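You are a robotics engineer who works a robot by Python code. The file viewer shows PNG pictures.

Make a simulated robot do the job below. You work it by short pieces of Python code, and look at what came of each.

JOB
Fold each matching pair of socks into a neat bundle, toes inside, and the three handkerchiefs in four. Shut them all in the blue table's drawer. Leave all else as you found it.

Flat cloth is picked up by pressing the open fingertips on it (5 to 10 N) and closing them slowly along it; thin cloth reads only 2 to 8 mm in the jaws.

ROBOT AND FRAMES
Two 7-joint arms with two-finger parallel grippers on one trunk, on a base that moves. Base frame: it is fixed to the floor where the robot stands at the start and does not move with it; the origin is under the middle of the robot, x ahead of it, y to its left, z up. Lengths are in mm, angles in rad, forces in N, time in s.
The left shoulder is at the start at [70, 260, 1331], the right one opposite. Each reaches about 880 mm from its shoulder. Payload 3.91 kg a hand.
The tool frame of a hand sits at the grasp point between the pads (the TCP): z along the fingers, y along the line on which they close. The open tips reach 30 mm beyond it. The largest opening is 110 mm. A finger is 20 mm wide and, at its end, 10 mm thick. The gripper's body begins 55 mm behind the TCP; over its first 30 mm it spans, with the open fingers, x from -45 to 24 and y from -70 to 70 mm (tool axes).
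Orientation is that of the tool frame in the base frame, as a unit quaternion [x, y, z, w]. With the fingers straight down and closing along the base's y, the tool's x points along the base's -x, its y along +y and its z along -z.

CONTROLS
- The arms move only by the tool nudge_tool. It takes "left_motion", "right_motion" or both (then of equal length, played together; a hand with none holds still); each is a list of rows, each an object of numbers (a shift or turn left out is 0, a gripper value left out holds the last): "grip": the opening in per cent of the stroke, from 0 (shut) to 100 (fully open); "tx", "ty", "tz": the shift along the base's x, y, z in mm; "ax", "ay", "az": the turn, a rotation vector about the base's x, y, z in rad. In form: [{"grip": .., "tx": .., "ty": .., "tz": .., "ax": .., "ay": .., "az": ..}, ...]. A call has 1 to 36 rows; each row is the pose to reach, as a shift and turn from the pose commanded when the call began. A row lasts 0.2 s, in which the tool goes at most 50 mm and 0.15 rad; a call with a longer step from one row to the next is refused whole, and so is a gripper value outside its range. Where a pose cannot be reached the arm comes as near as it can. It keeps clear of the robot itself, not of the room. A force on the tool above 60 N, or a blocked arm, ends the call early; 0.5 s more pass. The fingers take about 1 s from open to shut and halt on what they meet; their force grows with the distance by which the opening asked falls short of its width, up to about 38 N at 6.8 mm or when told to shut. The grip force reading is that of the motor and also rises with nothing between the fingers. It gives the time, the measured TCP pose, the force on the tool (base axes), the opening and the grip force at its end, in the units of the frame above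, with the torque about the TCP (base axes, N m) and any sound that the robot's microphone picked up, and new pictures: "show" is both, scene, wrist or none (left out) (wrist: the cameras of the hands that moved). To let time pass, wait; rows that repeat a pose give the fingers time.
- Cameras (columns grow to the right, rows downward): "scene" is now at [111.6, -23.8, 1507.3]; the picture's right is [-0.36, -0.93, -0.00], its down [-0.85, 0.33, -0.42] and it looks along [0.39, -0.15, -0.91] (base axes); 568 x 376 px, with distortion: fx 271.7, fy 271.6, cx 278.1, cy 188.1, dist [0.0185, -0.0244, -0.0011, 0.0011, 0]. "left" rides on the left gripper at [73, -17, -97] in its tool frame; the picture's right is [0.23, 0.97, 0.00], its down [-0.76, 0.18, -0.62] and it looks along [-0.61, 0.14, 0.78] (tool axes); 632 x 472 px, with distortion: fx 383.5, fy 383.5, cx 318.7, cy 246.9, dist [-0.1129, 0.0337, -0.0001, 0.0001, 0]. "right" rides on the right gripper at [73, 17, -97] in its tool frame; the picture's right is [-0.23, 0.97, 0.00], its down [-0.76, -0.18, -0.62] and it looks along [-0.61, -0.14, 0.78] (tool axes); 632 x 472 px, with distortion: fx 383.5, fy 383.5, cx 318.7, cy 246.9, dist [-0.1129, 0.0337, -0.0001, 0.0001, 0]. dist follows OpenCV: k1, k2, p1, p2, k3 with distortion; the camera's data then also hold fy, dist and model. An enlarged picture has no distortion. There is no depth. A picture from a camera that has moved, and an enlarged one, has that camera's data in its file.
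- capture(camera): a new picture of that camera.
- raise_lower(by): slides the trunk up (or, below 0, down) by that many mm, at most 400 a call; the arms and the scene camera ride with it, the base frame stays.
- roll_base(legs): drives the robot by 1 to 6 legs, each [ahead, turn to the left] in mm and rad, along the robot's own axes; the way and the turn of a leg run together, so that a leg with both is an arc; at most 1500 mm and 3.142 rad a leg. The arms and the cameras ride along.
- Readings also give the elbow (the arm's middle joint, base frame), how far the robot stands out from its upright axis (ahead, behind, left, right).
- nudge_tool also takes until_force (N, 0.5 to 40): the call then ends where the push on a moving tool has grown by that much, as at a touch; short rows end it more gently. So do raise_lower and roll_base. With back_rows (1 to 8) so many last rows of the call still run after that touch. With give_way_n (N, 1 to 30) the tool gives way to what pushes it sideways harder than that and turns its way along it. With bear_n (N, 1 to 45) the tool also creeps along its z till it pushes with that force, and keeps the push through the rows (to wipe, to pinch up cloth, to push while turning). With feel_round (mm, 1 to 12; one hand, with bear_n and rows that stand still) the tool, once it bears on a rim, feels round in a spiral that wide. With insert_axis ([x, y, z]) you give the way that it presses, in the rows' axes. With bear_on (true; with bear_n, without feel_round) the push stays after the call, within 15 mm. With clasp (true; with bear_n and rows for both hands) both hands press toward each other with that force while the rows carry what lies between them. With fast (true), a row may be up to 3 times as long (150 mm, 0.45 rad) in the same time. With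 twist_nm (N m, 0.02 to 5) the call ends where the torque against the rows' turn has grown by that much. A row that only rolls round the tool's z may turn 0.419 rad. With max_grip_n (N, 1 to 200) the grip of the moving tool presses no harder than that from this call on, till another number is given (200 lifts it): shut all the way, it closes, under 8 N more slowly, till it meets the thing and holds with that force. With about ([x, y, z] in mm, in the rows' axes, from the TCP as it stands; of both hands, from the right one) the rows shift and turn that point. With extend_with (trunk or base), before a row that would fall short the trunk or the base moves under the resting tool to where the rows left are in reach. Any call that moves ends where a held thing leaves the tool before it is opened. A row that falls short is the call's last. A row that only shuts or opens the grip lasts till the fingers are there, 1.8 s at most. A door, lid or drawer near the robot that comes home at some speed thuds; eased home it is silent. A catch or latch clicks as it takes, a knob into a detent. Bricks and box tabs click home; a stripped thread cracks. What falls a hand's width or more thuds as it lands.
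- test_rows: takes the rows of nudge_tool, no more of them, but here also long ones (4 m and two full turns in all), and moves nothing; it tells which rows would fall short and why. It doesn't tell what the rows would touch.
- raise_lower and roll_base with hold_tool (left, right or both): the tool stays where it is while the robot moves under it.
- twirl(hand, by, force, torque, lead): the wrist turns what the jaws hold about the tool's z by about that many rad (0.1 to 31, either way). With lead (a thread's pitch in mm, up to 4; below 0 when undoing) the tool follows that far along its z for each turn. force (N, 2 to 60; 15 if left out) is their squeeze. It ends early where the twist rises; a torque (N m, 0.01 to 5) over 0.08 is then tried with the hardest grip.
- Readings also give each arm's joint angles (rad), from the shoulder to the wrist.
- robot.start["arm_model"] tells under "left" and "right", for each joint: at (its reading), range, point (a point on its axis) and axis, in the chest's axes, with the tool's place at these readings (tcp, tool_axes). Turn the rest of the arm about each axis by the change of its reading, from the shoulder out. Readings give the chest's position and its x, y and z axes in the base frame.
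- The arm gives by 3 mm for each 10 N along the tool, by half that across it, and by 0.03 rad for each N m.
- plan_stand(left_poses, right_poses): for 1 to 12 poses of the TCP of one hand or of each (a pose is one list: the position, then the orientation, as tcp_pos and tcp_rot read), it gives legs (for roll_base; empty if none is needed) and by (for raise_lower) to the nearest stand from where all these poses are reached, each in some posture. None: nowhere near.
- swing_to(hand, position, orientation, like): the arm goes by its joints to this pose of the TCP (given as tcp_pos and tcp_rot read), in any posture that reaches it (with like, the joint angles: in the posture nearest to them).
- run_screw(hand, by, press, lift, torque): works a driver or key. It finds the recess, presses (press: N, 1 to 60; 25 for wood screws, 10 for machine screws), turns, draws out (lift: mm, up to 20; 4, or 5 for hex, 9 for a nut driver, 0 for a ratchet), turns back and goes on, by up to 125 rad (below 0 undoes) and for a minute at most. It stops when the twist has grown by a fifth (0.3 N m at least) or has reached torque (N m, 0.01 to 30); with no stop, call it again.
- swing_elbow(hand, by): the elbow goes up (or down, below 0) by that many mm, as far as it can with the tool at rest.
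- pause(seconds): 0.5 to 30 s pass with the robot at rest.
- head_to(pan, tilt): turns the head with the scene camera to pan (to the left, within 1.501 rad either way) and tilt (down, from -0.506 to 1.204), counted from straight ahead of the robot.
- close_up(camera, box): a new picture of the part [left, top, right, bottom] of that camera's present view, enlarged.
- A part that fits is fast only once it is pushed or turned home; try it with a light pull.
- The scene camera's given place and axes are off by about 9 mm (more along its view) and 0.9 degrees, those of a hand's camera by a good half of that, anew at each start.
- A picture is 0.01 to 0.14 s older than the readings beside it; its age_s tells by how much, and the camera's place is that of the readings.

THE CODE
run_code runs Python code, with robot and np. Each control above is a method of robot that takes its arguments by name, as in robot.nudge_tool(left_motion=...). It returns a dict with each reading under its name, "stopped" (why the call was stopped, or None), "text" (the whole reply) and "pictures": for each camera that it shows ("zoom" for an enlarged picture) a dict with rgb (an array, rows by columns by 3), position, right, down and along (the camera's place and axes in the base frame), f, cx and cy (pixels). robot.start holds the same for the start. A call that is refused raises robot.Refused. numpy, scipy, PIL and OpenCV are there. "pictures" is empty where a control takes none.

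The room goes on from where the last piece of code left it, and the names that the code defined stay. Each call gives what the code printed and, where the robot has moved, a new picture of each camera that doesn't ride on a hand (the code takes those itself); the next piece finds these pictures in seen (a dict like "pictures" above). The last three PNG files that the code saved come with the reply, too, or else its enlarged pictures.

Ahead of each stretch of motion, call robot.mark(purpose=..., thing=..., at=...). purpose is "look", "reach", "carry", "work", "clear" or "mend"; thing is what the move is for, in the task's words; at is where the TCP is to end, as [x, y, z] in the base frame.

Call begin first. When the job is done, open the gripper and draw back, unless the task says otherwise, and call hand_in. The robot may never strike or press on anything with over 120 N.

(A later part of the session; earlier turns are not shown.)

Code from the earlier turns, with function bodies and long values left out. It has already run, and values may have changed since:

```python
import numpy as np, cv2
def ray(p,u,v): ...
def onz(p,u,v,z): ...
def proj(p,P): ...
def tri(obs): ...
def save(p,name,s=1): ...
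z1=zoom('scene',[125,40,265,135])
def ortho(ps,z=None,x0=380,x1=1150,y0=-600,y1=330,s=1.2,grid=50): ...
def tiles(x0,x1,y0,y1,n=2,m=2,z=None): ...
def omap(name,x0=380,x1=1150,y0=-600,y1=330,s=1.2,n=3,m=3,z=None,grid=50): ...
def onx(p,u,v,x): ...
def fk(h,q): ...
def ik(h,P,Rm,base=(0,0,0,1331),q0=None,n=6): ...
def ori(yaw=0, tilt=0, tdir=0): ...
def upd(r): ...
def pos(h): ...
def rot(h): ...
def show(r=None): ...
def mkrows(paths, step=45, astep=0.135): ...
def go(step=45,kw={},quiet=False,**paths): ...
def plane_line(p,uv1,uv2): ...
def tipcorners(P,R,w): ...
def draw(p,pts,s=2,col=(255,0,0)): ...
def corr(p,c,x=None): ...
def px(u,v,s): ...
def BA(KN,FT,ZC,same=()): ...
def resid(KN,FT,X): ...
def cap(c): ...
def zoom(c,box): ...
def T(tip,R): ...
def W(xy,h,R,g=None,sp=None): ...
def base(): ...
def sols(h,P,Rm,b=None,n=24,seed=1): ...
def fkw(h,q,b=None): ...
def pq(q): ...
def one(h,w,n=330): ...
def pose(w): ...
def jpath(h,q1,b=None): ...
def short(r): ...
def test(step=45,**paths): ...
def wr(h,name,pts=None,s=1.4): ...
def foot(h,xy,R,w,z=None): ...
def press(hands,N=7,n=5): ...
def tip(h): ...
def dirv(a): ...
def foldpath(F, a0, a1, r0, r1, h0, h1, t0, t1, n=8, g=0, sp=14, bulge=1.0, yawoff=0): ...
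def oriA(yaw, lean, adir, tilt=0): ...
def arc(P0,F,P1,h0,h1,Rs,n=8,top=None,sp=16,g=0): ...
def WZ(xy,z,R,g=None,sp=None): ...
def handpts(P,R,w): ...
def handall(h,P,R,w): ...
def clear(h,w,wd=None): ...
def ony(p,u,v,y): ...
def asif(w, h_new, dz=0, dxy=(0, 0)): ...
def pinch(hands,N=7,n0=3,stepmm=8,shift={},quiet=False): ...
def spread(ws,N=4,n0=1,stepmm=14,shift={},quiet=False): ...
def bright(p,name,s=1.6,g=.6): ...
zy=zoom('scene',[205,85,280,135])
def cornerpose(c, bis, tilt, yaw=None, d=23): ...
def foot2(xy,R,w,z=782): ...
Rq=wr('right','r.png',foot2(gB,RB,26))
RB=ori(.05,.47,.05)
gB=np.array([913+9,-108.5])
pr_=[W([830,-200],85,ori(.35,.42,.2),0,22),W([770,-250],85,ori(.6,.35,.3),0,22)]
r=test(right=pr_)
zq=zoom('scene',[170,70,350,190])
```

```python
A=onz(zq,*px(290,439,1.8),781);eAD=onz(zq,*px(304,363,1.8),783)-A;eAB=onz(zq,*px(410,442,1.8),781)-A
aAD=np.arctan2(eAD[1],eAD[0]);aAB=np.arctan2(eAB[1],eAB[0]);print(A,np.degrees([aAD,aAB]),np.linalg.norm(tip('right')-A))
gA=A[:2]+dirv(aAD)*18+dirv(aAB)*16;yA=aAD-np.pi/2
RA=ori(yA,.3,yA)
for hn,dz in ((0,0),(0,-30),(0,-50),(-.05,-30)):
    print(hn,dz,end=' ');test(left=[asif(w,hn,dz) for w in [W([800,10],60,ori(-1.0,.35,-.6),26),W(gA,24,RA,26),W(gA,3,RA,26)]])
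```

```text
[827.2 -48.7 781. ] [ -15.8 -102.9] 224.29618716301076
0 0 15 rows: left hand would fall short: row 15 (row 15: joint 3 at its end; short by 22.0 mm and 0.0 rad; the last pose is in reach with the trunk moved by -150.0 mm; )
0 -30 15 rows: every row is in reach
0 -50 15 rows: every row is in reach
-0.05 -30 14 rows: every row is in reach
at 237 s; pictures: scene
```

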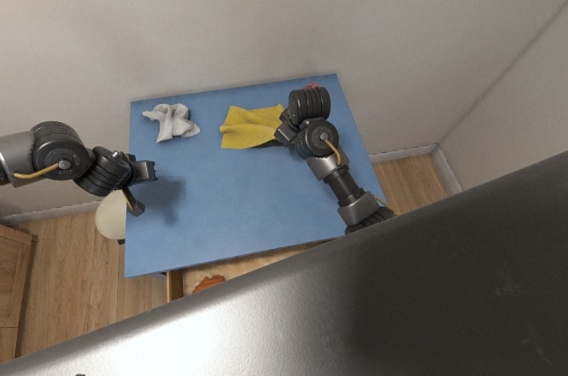

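```python
hn=None
for h_ in (-.04,-.07,-.1):
    r=test(left=[asif(w,h_,0) for w in [W([800,10],60,ori(-1.0,.35,-.6),26),W(gA,24,RA,26),W(gA,1,RA,26)]])
    if 'every row' in r['text']: hn=h_;break
print(hn)
if hn is not None:
    robot.mark(purpose='reach',thing='yellow handkerchief: second corner',at=W(gA,5,RA)[0].tolist())
    r=upd(robot.roll_base(legs=[[0,hn-.01-base()[2]]],hold_tool='right'));show(r)
    pl_=[W([805,-10],60,ori(-1.1,.35,-.7),26),W(gA,24,RA,26,30)]
    r=test(left=pl_+[W(gA,2,RA,26)])
    if 'every row' in r['text']: go(left=pl_)
    Lq=wr('left','l.png',foot2(gA,RA,26))
```

```text
14 rows: every row is in reach
-0.04
left [753.2  40.5 889.3] z [0.42, -0.09, -0.9] y [0.21, 0.98, -0.0] F [-0.2 -0.2  0.3] w 25.7 gf 0.0 q [1.29, 0.56, -1.87, 1.76, -0.87, -0.68, 2.44]
right [ 760.  -252.4  890.2] z [0.32, 0.1, -0.94] y [-0.55, 0.83, -0.1] F [ 0.9 -0.7 -0.3] w 2.0 gf 12.0 q [0.33, -0.11, -0.36, 1.6, 0.28, -1.6, -0.55]
base [202.8, -124.4, -0.052] chest [201.6, -127.6, 1330.5] t 240.0
14 rows: every row is in reach
left [843.5 -60.  830.3] z [-0.08, -0.29, -0.95] y [0.96, -0.27, 0.0] F [ 0.  -0.5  0.7] w 25.7 gf 0.1 q [1.26, -0.07, -2.35, 0.46, -0.66, 0.71, 0.73]
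right [ 760.  -252.   890.2] z [0.32, 0.1, -0.94] y [-0.55, 0.83, -0.11] F [ 0.6 -0.4 -0.3] w 2.0 gf 12.7 q [0.33, -0.11, -0.36, 1.6, 0.28, -1.6, -0.56]
base [202.8, -124.4, -0.052] chest [201.7, -127.0, 1329.9] t 243.3
at 243 s; pictures: scene, l.png
```

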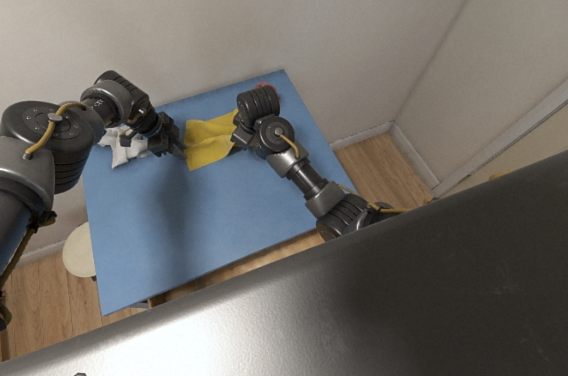

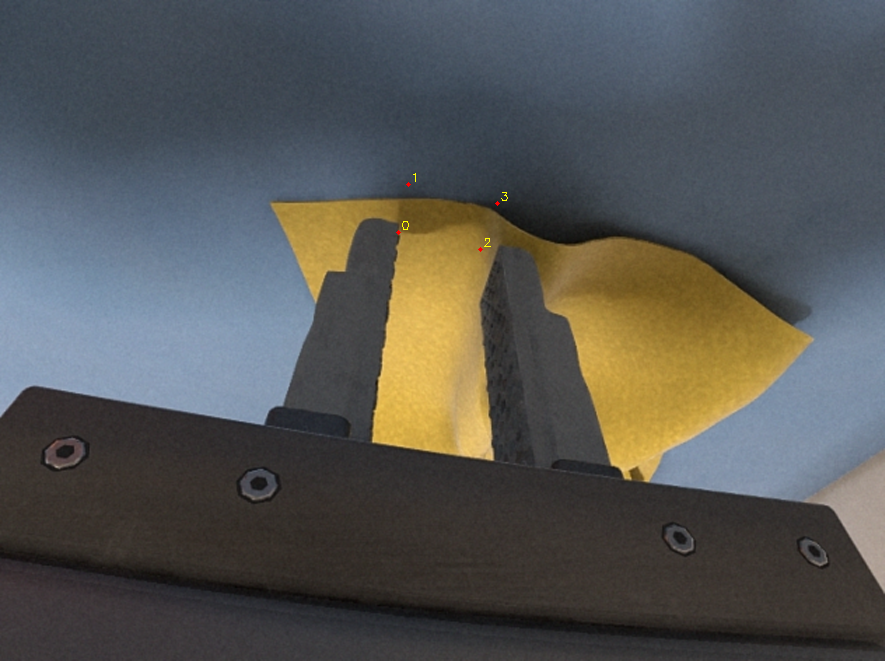

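```python
A=onz(Lq,*px(272,203,1.4),781);eAD=onz(Lq,*px(395,198,1.4),782)-A;eAB=onz(Lq,*px(315,302,1.4),781)-A
aAD=np.arctan2(eAD[1],eAD[0]);aAB=np.arctan2(eAB[1],eAB[0]);print(A,np.degrees([aAD,aAB]),np.linalg.norm(tip('right')-A))
save(ortho([Lq],781,760,920,-150,0,s=4,grid=25),'o.png')
T3=omap('o2.png',700,1050,-330,30,s=2.2,n=2,m=2,z=781)
```

```text
[788.8 -63.6 781. ] [  3.1 -88.5] 203.27859528079756
at 243 s; pictures: o.png, o2.png
```

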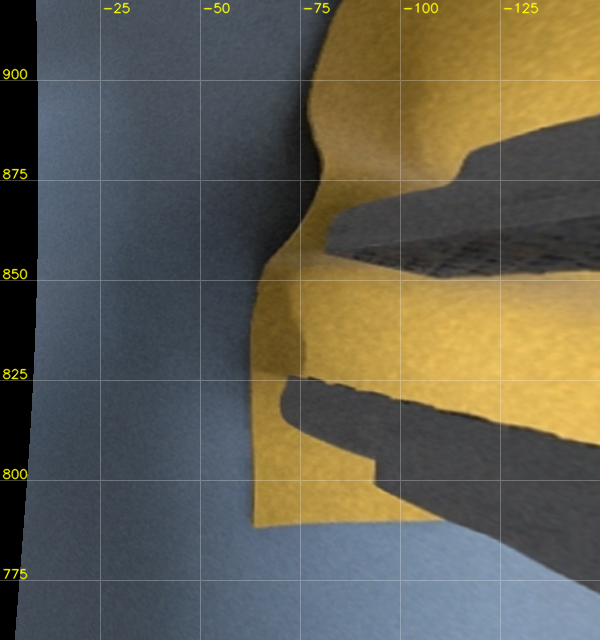

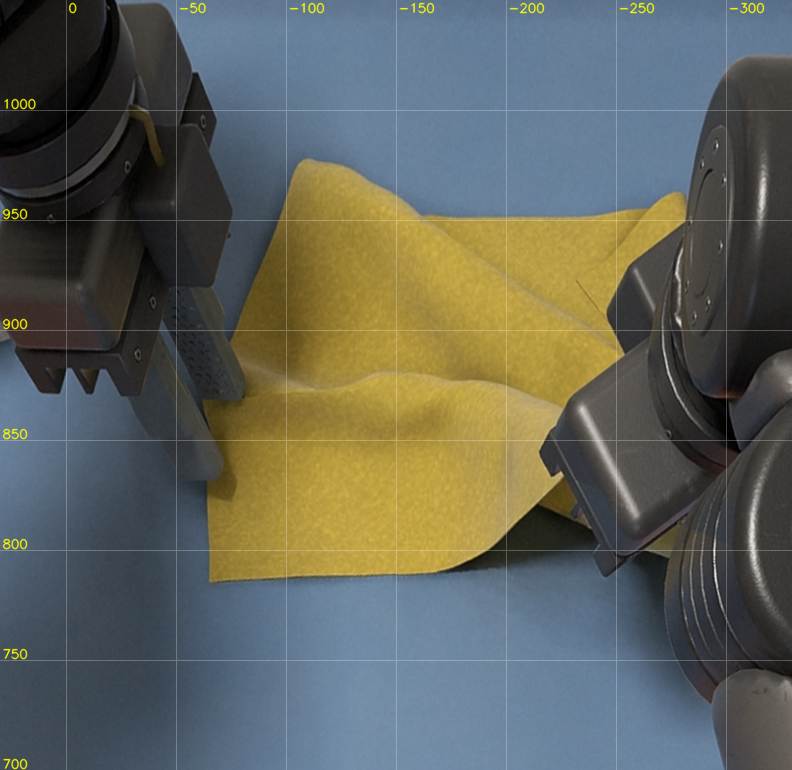

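```python
gA=np.array([807.5,-79.]);RA=ori(-np.pi/2,.12,-np.pi/2)
go(left=[W(gA+[8,3],24,RA,None,25),W(gA,8.5,RA,None,12)],quiet=True)
pinch(['left'],shift={'left':(6,0)})
wr('left','l.png')
print(np.linalg.norm(tip('left')-tip('right')))
```

```text
left [812.9 -77.2 812. ] z [-0.0, -0.12, -0.99] y [1.0, -0.0, 0.0] F [-1.9 -0.3  6.3] w 0.0 gf 29.2 q [1.26, -0.07, -2.17, 0.65, -0.87, 0.29, 0.96]
right [ 759.5 -252.7  890.3] z [0.32, 0.1, -0.94] y [-0.55, 0.83, -0.11] F [ 0.5 -0.4 -0.2] w 2.0 gf 12.5 q [0.33, -0.11, -0.36, 1.6, 0.28, -1.6, -0.56]
base [202.8, -124.4, -0.052] chest [201.0, -128.0, 1329.9] t 246.5
left tip [812.9 -80.7 782.2] w 0.0
192.04056469666668
at 247 s; pictures: scene, l.png
```

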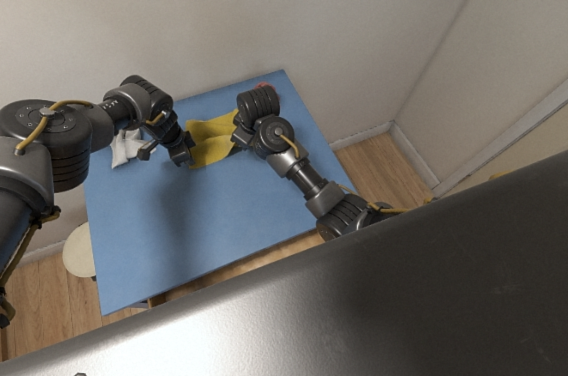

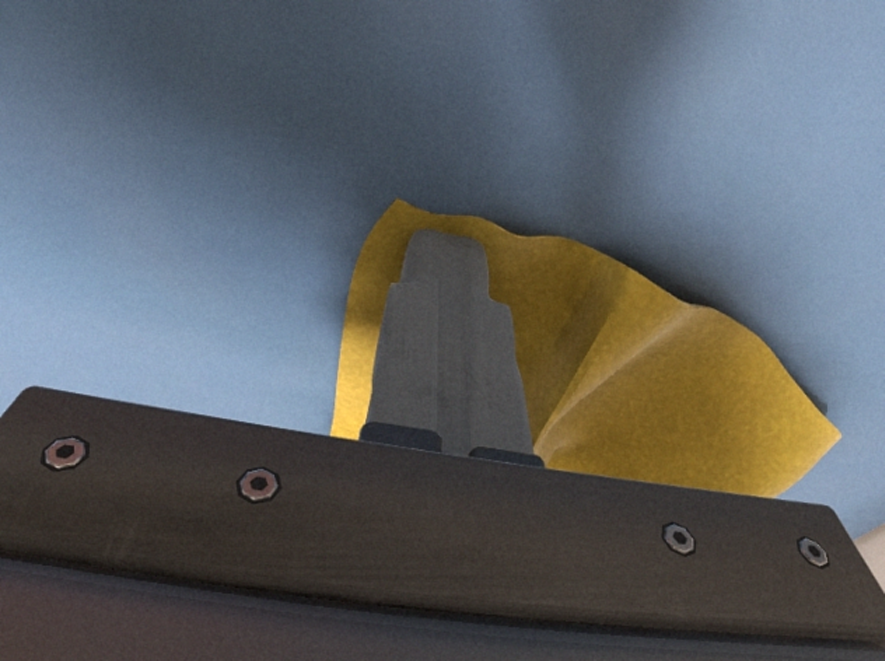

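```python
robot.mark(purpose='mend',thing='yellow handkerchief: second corner',at=[822,-80,812])
tp=tip('left')[:2]
go(left=[W(tp,13,RA,0,8),W(tp+[6,0],18,RA,40,3)],quiet=True)
Lq=wr('left','l.png')
save(ortho([Lq],781,760,920,-150,0,s=4,grid=25),'o.png')
```

```text
at 248 s; pictures: scene, l.png, o.png
```

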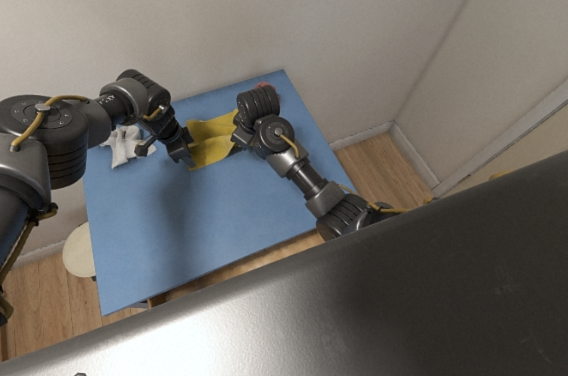

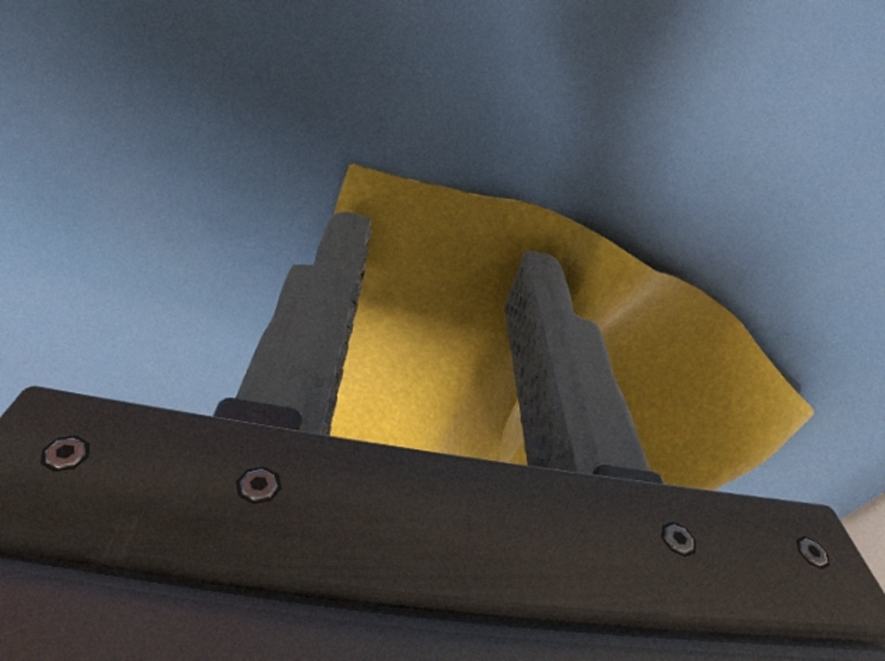

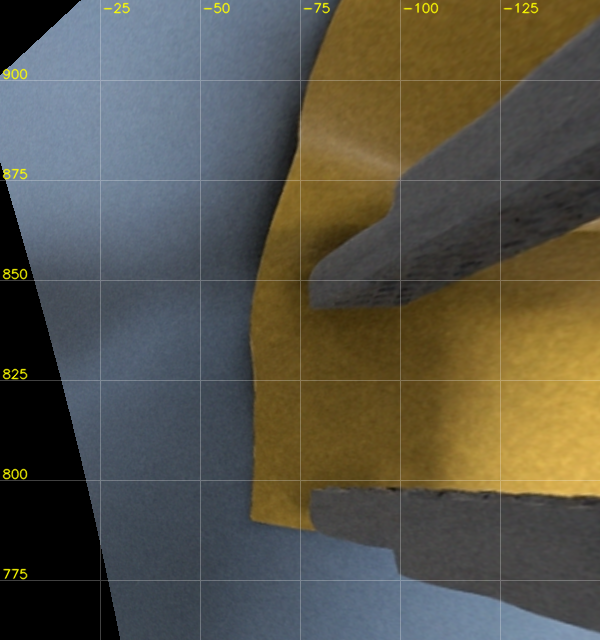

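```python
gA=np.array([816.5,-78.]);RA=ori(-np.pi/2,.15,-np.pi/2)
go(left=[W(gA,8,RA,None,12)],quiet=True)
pinch(['left'],N=8,stepmm=6)
wr('left','l.png')
```

```text
left [816.6 -74.9 812.2] z [0.0, -0.15, -0.99] y [1.0, -0.0, 0.0] F [-2.2 -0.3  8.2] w 2.4 gf 4.7 q [1.25, -0.05, -2.14, 0.65, -0.85, 0.3, 0.93]
right [ 759.3 -252.7  890.6] z [0.33, 0.1, -0.94] y [-0.55, 0.83, -0.11] F [ 0.6 -0.7 -0.3] w 2.0 gf 12.3 q [0.33, -0.11, -0.36, 1.6, 0.28, -1.6, -0.56]
base [202.8, -124.4, -0.052] chest [200.5, -128.0, 1329.9] t 256.6
left tip [816.7 -79.4 782.5] w 2.4
at 257 s; pictures: scene, l.png
```

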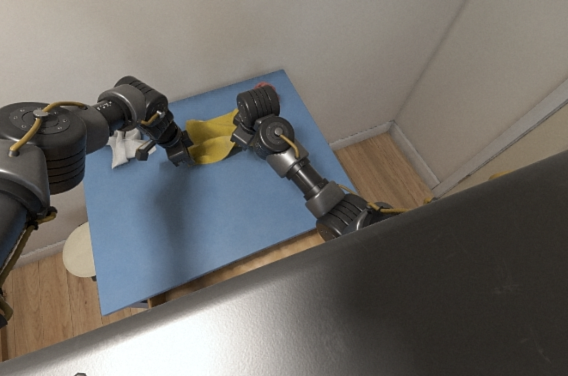

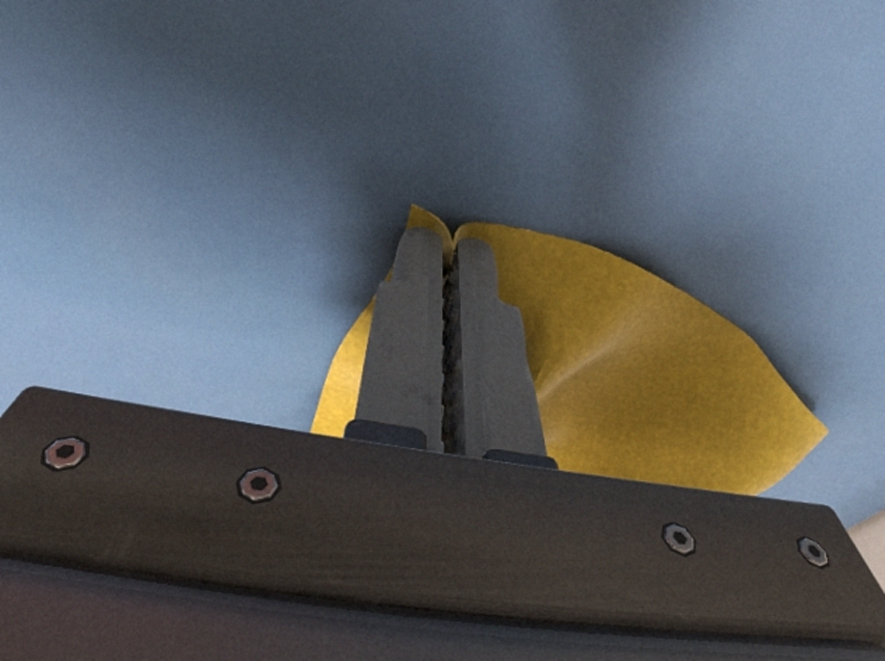

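```python
def HL(x,yc,half,h,lean,inw=0.,sp=25,dy=0): return W([x,yc+half],h,oriA(-np.pi/2+dy,lean,0,inw),0,sp)
def HR(x,yc,half,h,lean,inw=0.,sp=25,dy=.3): return W([x,yc-half],h,oriA(np.pi/2+dy,lean,0,inw),0,sp)
def both(seq,yc,half,dyr=.3,**k):
    return dict(left=[HL(x,yc,half,h,l,i,**k) for x,h,l,i in seq],right=[HR(x,yc,half,h,l,i,dy=dyr,**k) for x,h,l,i in seq])
for x0,l0,i0 in ((660,.9,.2),(680,.8,.3),(660,1.1,.1),(700,.9,.0)):
    seq=[(770,90,.35,.15),(x0+30,190,.7,i0),(x0,275,l0,i0),(x0+20,200,.8,i0),(x0+100,120,.7,.15),(x0+170,70,.65,.1),(x0+100,110,.7,.1),(x0+10,25,.7,.1)]
    print(x0,l0,i0,end=' ');test(**both(seq,-155,102))
```

```text
660 0.9 0.2 42 rows: left hand would fall short: row 16, 17, 18, 19, 20 (row 16: joint 3, 5, 7 at its end; short by 17.0 mm and 0.035 rad; another posture of the arm reaches the last pose; )
680 0.8 0.3 41 rows: right hand would fall short: row 22, 23, 24, 25, 26, 27, 28, 29, 30, 31, 32, 33, 34, 35, 36 (row 22: the arm would meet the robot's body; short by 10.0 mm and 0.017 rad; another posture of the arm reaches the last pose; )
660 1.1 0.1 41 rows: left hand would fall short: row 16, 17, 18, 19 (row 16: joint 2, 3, 5 at its end; short by 15.0 mm and 0.07 rad; another posture of the arm reaches the last pose; )
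700 0.9 0.0 41 rows: every row is in reach
at 257 s; pictures: scene
```

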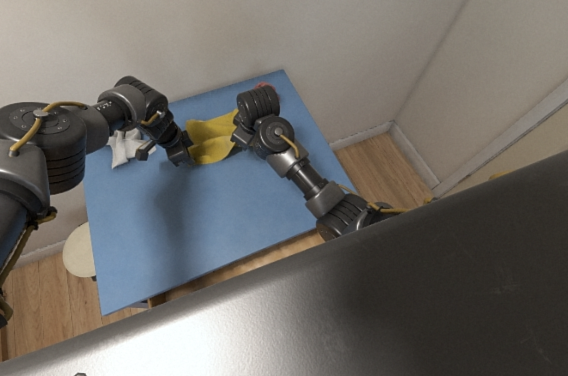

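```python
robot.mark(purpose='work',thing='yellow handkerchief: spread it out',at=[680,-53,1070])
seq=[(780,85,.35,.15),(735,190,.7,.05),(700,275,.9,0)]
P=both(seq,-160,100)
r=test(**P)
if 'every row' in r['text']: go(**P)
wr('left','l.png');wr('right','r.png')
zq=zoom('scene',[90,30,330,200]);save(zq,'s.png',1.8)
```

```text
19 rows: every row is in reach
left [ 677.9  -59.  1065.6] z [0.78, -0.0, -0.63] y [0.63, 0.01, 0.78] F [ 0.2 -0.2  0.4] w 2.4 gf 4.4 q [1.93, -0.4, -2.44, 2.3, -1.45, -0.75, 2.91]
right [ 677.  -260.3 1070.1] z [0.79, 0.0, -0.62] y [-0.59, -0.29, -0.75] F [ 0.4 -1.  -0.3] w 2.0 gf 12.0 q [0.84, 0.5, -1.37, 2.34, 0.17, -1.8, -0.67]
base [202.8, -124.4, -0.052] chest [201.4, -127.5, 1331.5] t 261.9
at 264 s; pictures: scene, l.png, r.png, s.png
```

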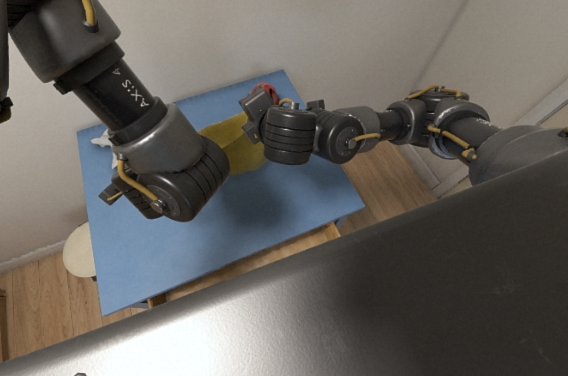

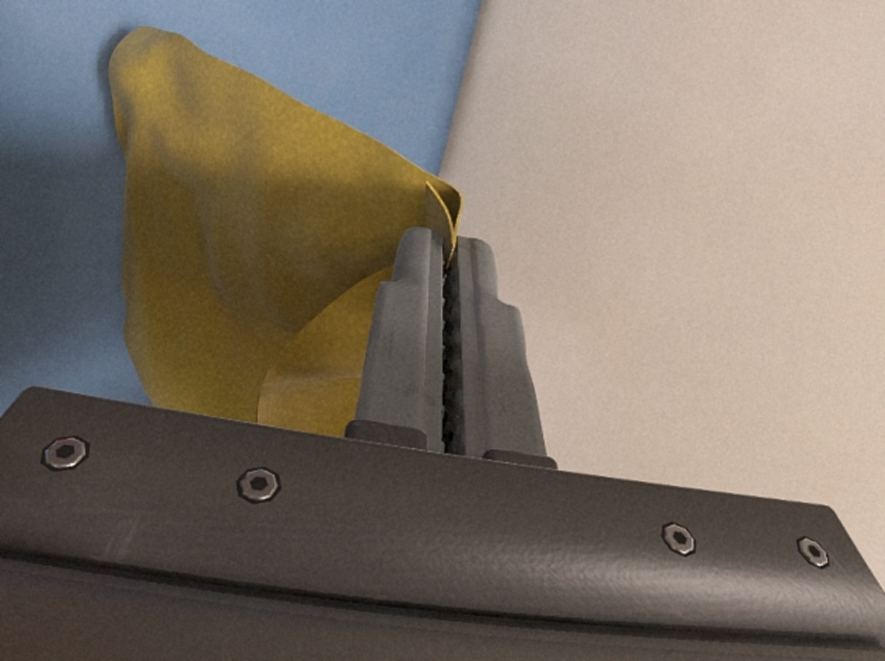

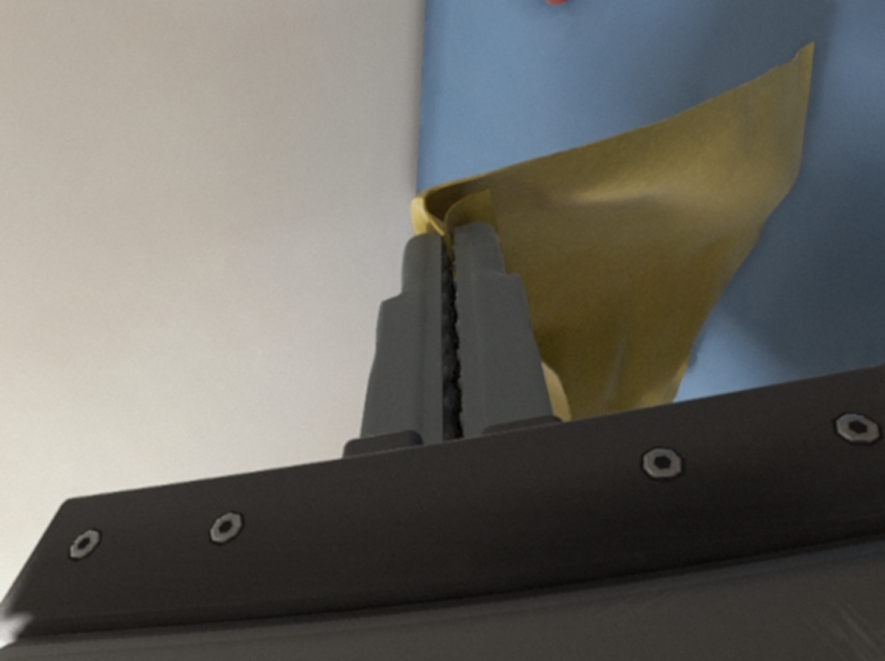

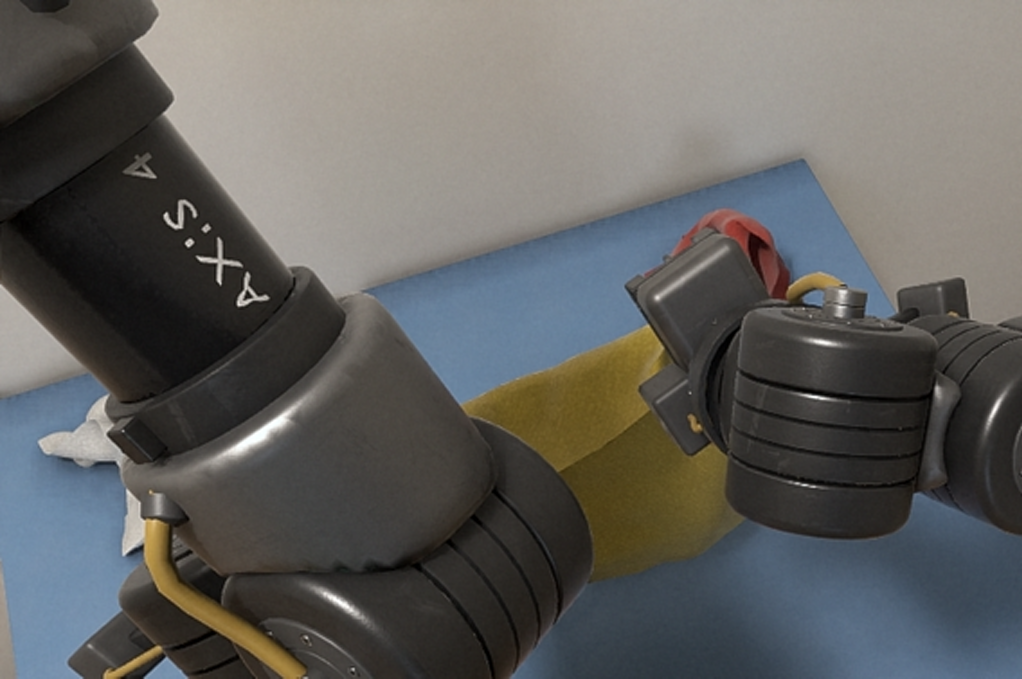

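```python
Lq=cap('left');Rq=cap('right')
for x in (670,685,700): print(x,'sag',onx(zq,*px(560,470,1.8),x),onx(zq,*px(640,420,1.8),x),'Rcorner',onx(Rq,*px(813,44,1.4),x+20))
print('R corner on table',onz(Rq,*px(813,44,1.4),781),'L',onz(Lq,*px(140,27,1.4),783),onz(Lq,*px(110,65,1.4),781))
print('bottom scene',onz(zq,*px(700,555,1.8),781),onz(zq,*px(600,582,1.8),781))
print(tip('left'),tip('right'))
zl=zoom('left',[50,0,230,140]);save(zl,'l.png',1.5)
zr_=zoom('right',[460,0,632,140]);save(zr_,'r.png',1.5)
```

```text
670 sag [ 670.  -172.1 1006.1] [ 670.  -221.7 1025.7] Rcorner [ 690.  -314.3  890.4]
685 sag [ 685.  -173.1  984.9] [ 685.  -224.7 1005.3] Rcorner [ 705.  -311.   845.9]
700 sag [ 700.  -174.   963.7] [ 700.  -227.7  985. ] Rcorner [ 720.  -307.7  801.5]
R corner on table [ 726.9 -306.2  781. ] L [748.5 -61.8 783. ] [730.7 -82.1 781. ]
bottom scene [ 712.7 -256.8  781. ] [ 720.7 -178.1  781. ]
[ 701.2  -59.1 1046.7] [ 700.6 -260.2 1051.6]
at 264 s; pictures: l.png, r.png
```

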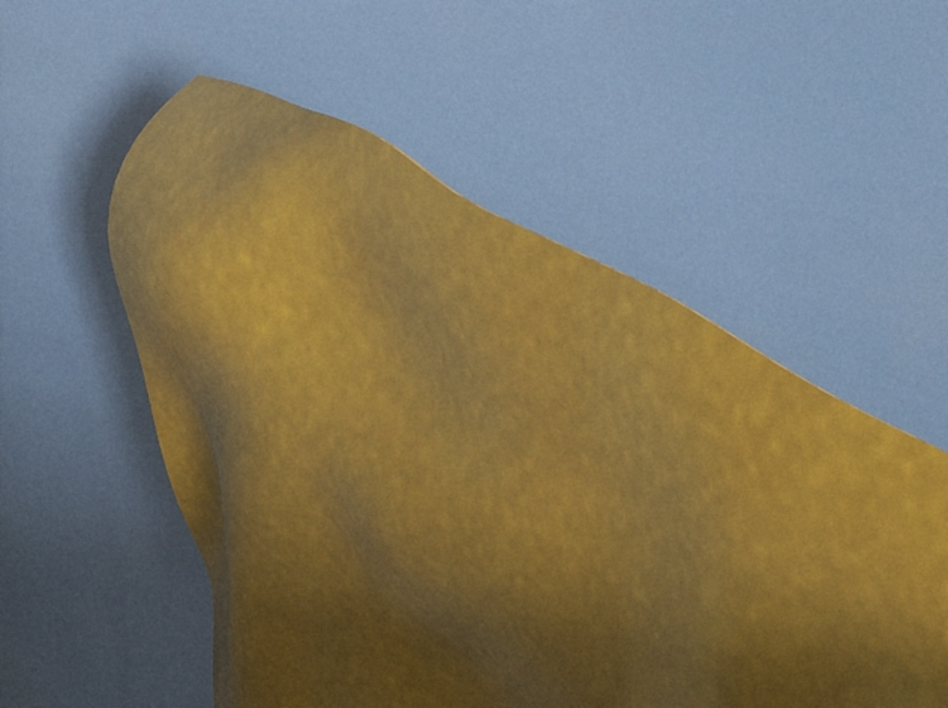

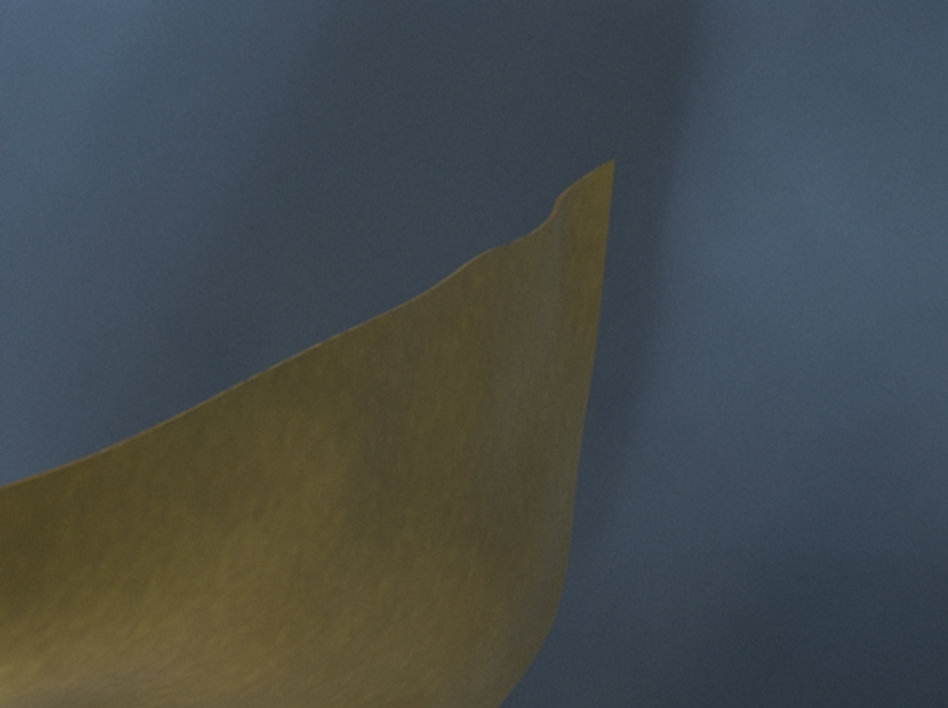

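```python
for l_,x_,i_ in ((.9,700,0),(.9,700,.1),(1.0,705,0),(.9,715,0)):
    P=both([(x_,287,l_,i_)],-150,118,sp=12)
    r=test(**P)
    if 'every row' in r['text']: go(**P);break
Lq=wr('left','l.png');Rq=wr('right','r.png')
zq=zoom('scene',[90,30,330,200]);save(zq,'s.png',1.8)
```

```text
3 rows: left hand would fall short: row 3 (row 3: the arm would meet the robot's body; short by 5.0 mm and 0.0 rad; the last pose is in reach with the trunk moved by -50.0 mm; )
3 rows: every row is in reach
left [ 677.7  -30.5 1082.2] z [0.78, -0.09, -0.62] y [0.62, -0.0, 0.78] F [-0.4 -0.7  0.4] w 2.4 gf 4.7 q [1.97, -0.37, -2.56, 2.43, -1.43, -0.94, 3.0]
right [ 677.4 -271.  1083.2] z [0.76, 0.09, -0.64] y [-0.6, -0.3, -0.75] F [ 0.3 -0.6 -0.3] w 2.0 gf 12.4 q [0.74, 0.52, -1.25, 2.38, 0.43, -1.75, -1.04]
base [202.8, -124.4, -0.052] chest [201.5, -128.5, 1331.3] t 265.7
at 266 s; pictures: scene, l.png, r.png, s.png
```

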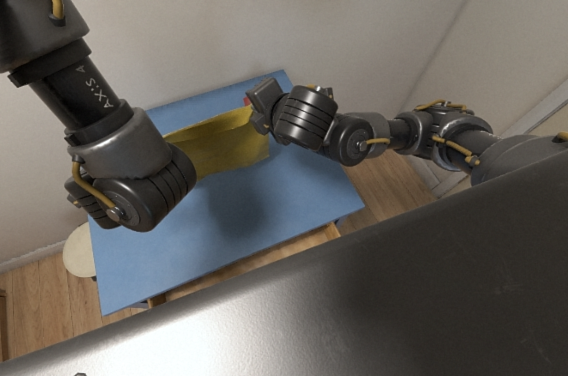

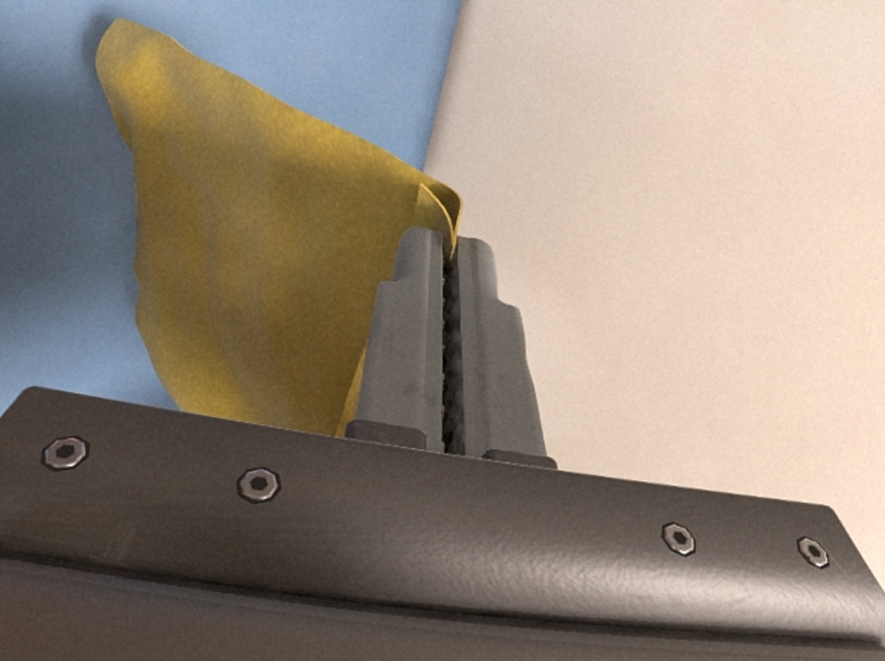

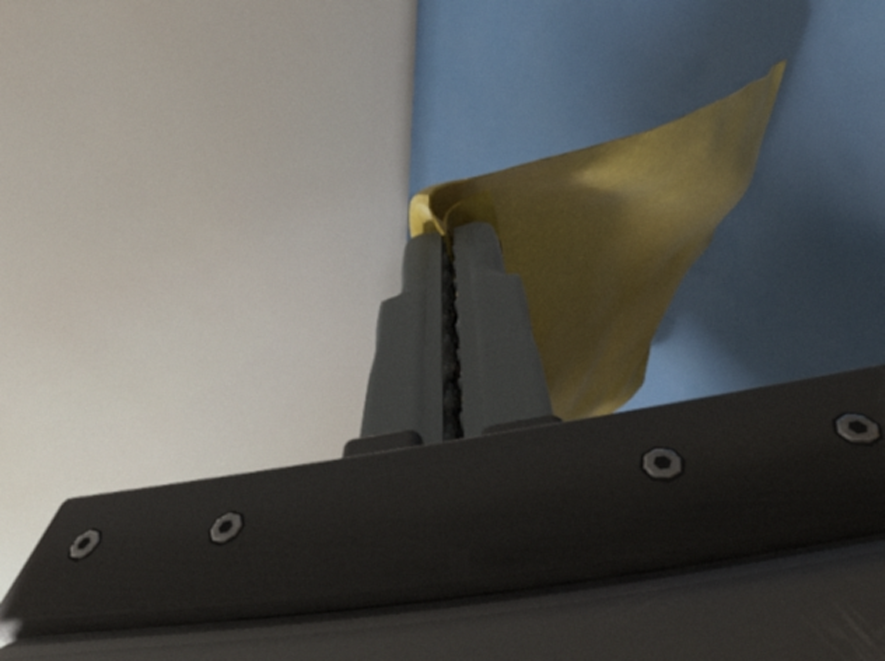

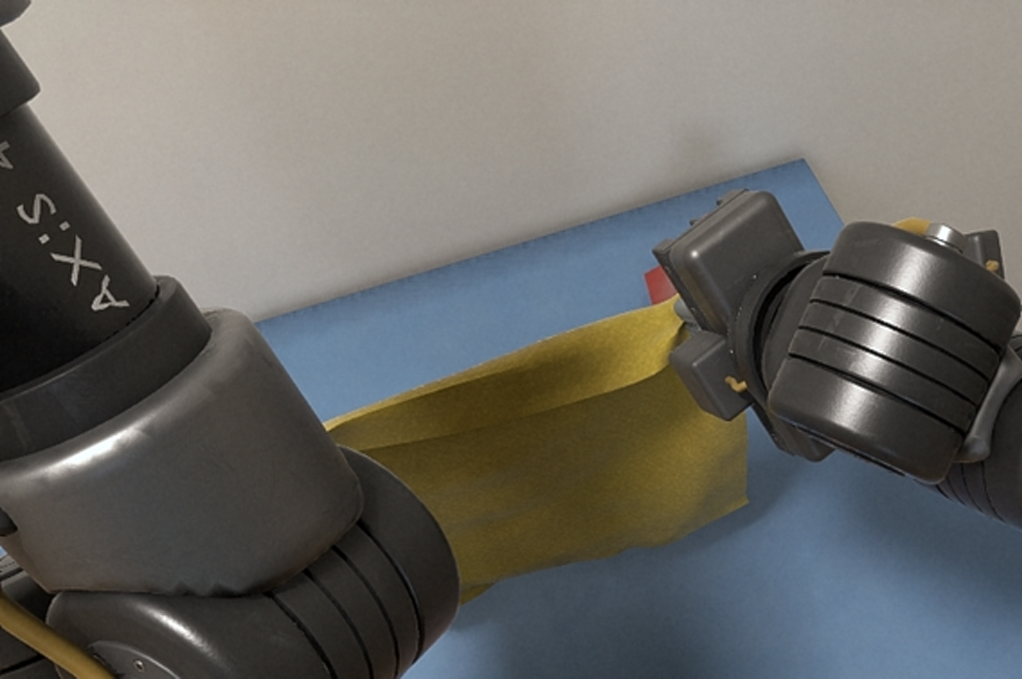

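```python
print('R',tri([(zq,*px(748,502,1.8)),(Rq,*px(785,61,1.4))]))
print('L on table',onz(Lq,*px(118,19,1.4),781),onz(Lq,*px(118,19,1.4),790))
print('bottom',[onz(zq,*px(u,v,1.8),781) for u,v in [(650,548),(560,565),(490,588)]])
print('hem',[onx(zq,*px(u,v,1.8),700) for u,v in [(520,348),(520,411),(620,387)]])
print(tip('left'),tip('right'))
```

```text
R (array([ 713.2, -296.3,  834.7]), [2.7, 2.7])
L on table [747.9 -54.1 781. ] [744.  -51.3 790. ]
bottom [array([ 733.4, -223.5,  781. ]), array([ 746.5, -154.8,  781. ]), array([748.4, -99.7, 781. ])]
hem [array([ 700. , -173.6, 1074.1]), array([ 700. , -163.1, 1027.1]), array([ 700. , -220. , 1019.5])]
[ 701.1  -33.3 1063.6] [ 700.2 -268.3 1063.9]
at 266 s; pictures: none, as the robot has not moved
```

```python
lay=[(695,250,.85,.1),(672,220,.8,.1),(610,160,.6,.15),(560,110,.45,.2),(530,72,.35,.2)]
fo=[(575,88,.3,.15),(620,60,.15,.1),(660,16,0,.1)]
for hf in (120,):
    P=both(lay+fo,-150,hf,sp=18)
    r=test(**P)
```

```text
29 rows: left hand would fall short: row 2, 4, 5, 6, 7, 8, 9 (row 2: joint 3, 5, 7 at its end; short by 10.0 mm and 0.0 rad; another posture of the arm reaches the last pose; )
at 266 s; pictures: scene
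```

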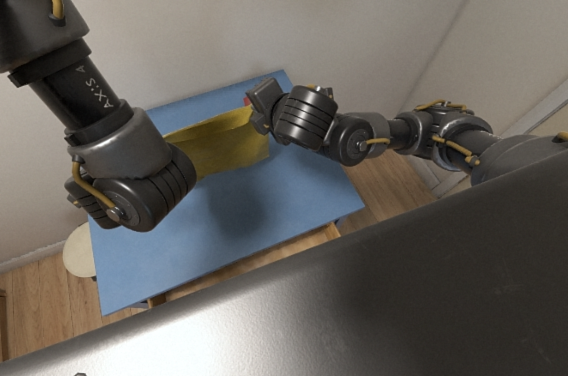

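```python
cands=[[(710,250,.85,.12),(690,215,.7,.15),(628,155,.5,.2),(575,108,.4,.2),(545,72,.35,.2)],
       [(705,245,.7,.15),(685,215,.55,.2),(625,155,.45,.25),(572,108,.4,.25),(542,72,.35,.2)],
       [(712,250,.9,.2),(692,215,.8,.3),(630,155,.6,.35),(578,108,.45,.3),(548,72,.35,.2)],
       [(720,250,.8,.1),(700,215,.6,.1),(640,155,.45,.15),(588,108,.35,.2),(558,72,.3,.2)]]
for lay in cands:
    fo=[(lay[-1][0]+45,88,.3,.15),(lay[-1][0]+90,60,.15,.1),(lay[-1][0]+130,16,0,.1)]
    r=test(**both(lay+fo,-150,120,sp=18))
```

```text
29 rows: every row is in reach
28 rows: every row is in reach
29 rows: left hand would fall short: row 1, 2, 3 (row 1: joint 3, 5, 7 at its end; short by 8.0 mm and 0.017 rad; another posture of the arm reaches the last pose; )
28 rows: every row is in reach
at 266 s; pictures: scene
```

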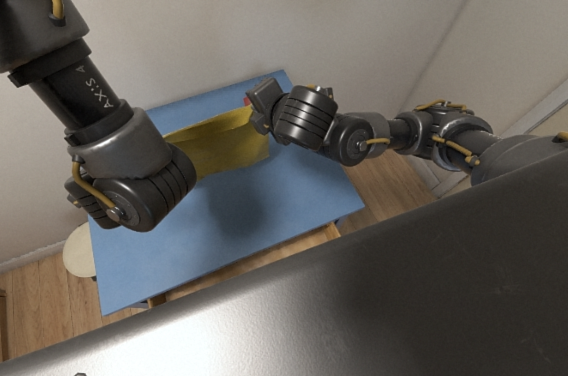

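```python
lay=cands[1]
robot.mark(purpose='work',thing='yellow handkerchief: lay it flat',at=[535,-30,878])
go(**both(lay,-150,120,sp=18))
Lq=wr('left','l.png');Rq=wr('right','r.png')
T3=omap('o.png',480,800,-340,40,s=2.4,n=2,m=2,z=781)
```

```text
left [530.4 -22.7 876.1] z [0.34, -0.21, -0.92] y [0.94, 0.0, 0.35] F [-0.5 -2.4  0.3] w 2.4 gf 4.5 q [1.27, 0.23, -2.23, 2.27, -1.1, -1.09, 1.96]
right [ 533.5 -274.6  877.4] z [0.28, 0.19, -0.94] y [-0.9, -0.29, -0.33] F [ 0.7  1.4 -0.1] w 1.9 gf 12.6 q [0.1, 0.38, -1.05, 2.23, 1.09, -1.7, -1.91]
base [202.8, -124.4, -0.052] chest [201.7, -127.4, 1330.5] t 270.2
at 270 s; pictures: scene, l.png, r.png, o.png
```

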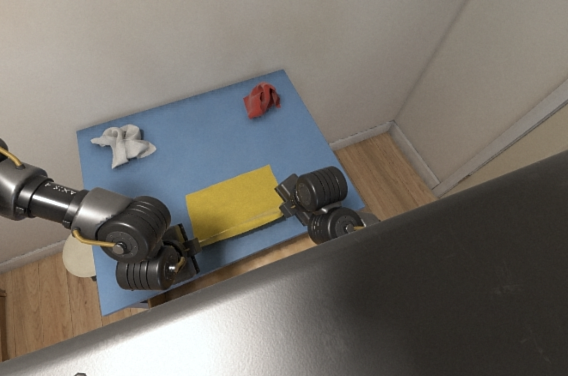

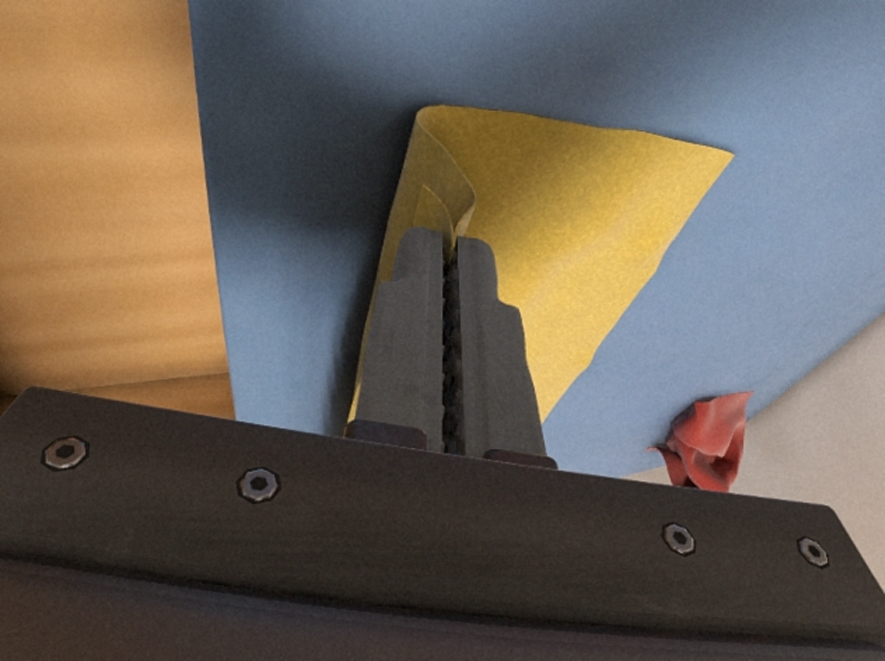

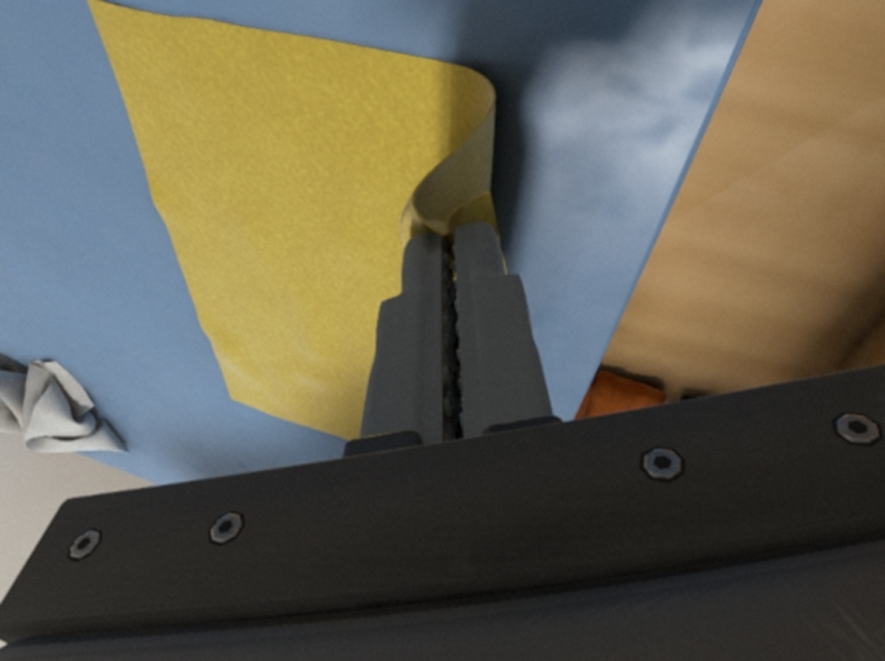

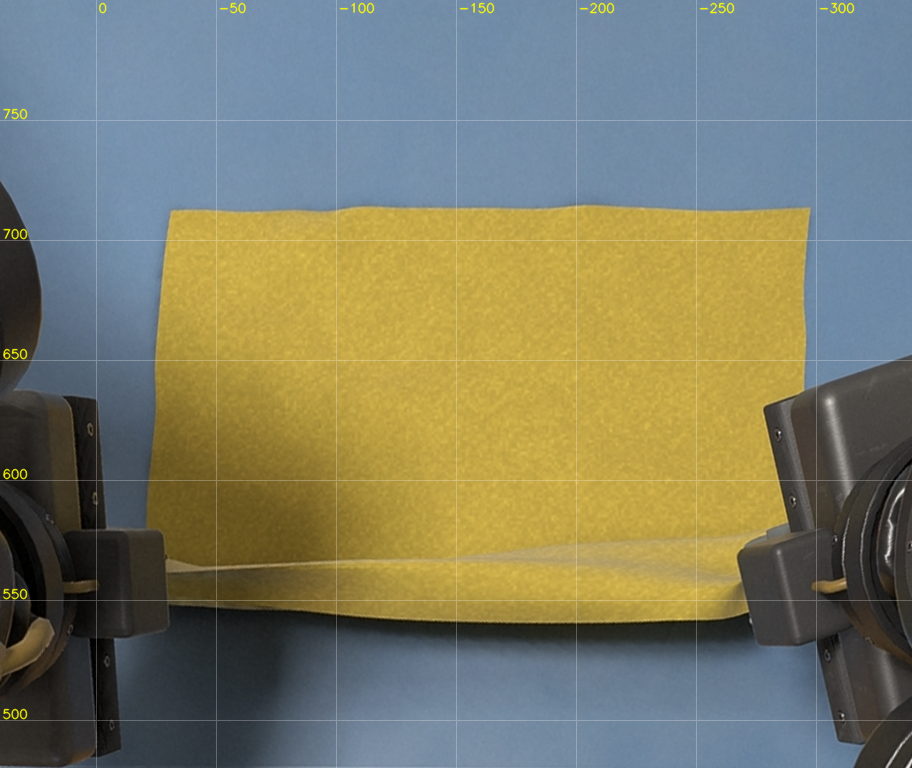

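```python
robot.mark(purpose='work',thing='yellow handkerchief: first fold',at=[667,-41,821])
def two(L,R,sp=15):
    return dict(left=[W([x,y],h,oriA(-np.pi/2,l,0,i),0,sp) for x,y,h,l,i in L],right=[W([x,y],h,oriA(np.pi/2+d,l,0,i),0,sp) for x,y,h,l,i,d in R])
P=two([(573,-36,80,.25,.15),(622,-41,58,.05,.1),(666,-44,15,-.2,.08)],[(578,-273,84,.25,.15,.3),(630,-278,60,.05,.1,.15),(677,-281,15,-.2,.08,0)])
r=test(**P)
if 'every row' in r['text']: go(**P)
Lq=wr('left','l.png');Rq=wr('right','r.png')
T3=omap('o.png',480,800,-340,40,s=2.4,n=2,m=2,z=783)
```

```text
13 rows: every row is in reach
left [671.9 -41.7 821.5] z [-0.2, -0.08, -0.98] y [0.98, -0.0, -0.2] F [ 0.1 -0.4  0.4] w 2.4 gf 4.9 q [1.3, 0.19, -2.07, 1.35, -0.97, 0.07, 1.24]
right [ 683.7 -283.7  820.7] z [-0.2, 0.09, -0.98] y [-0.98, -0.0, 0.2] F [ 0.6 -0.3 -0.5] w 1.9 gf 12.1 q [0.42, -0.06, -0.49, 1.28, 0.87, -1.97, -2.01]
base [202.8, -124.4, -0.052] chest [201.6, -127.9, 1330.1] t 273.3
at 274 s; pictures: scene, l.png, r.png, o.png
```

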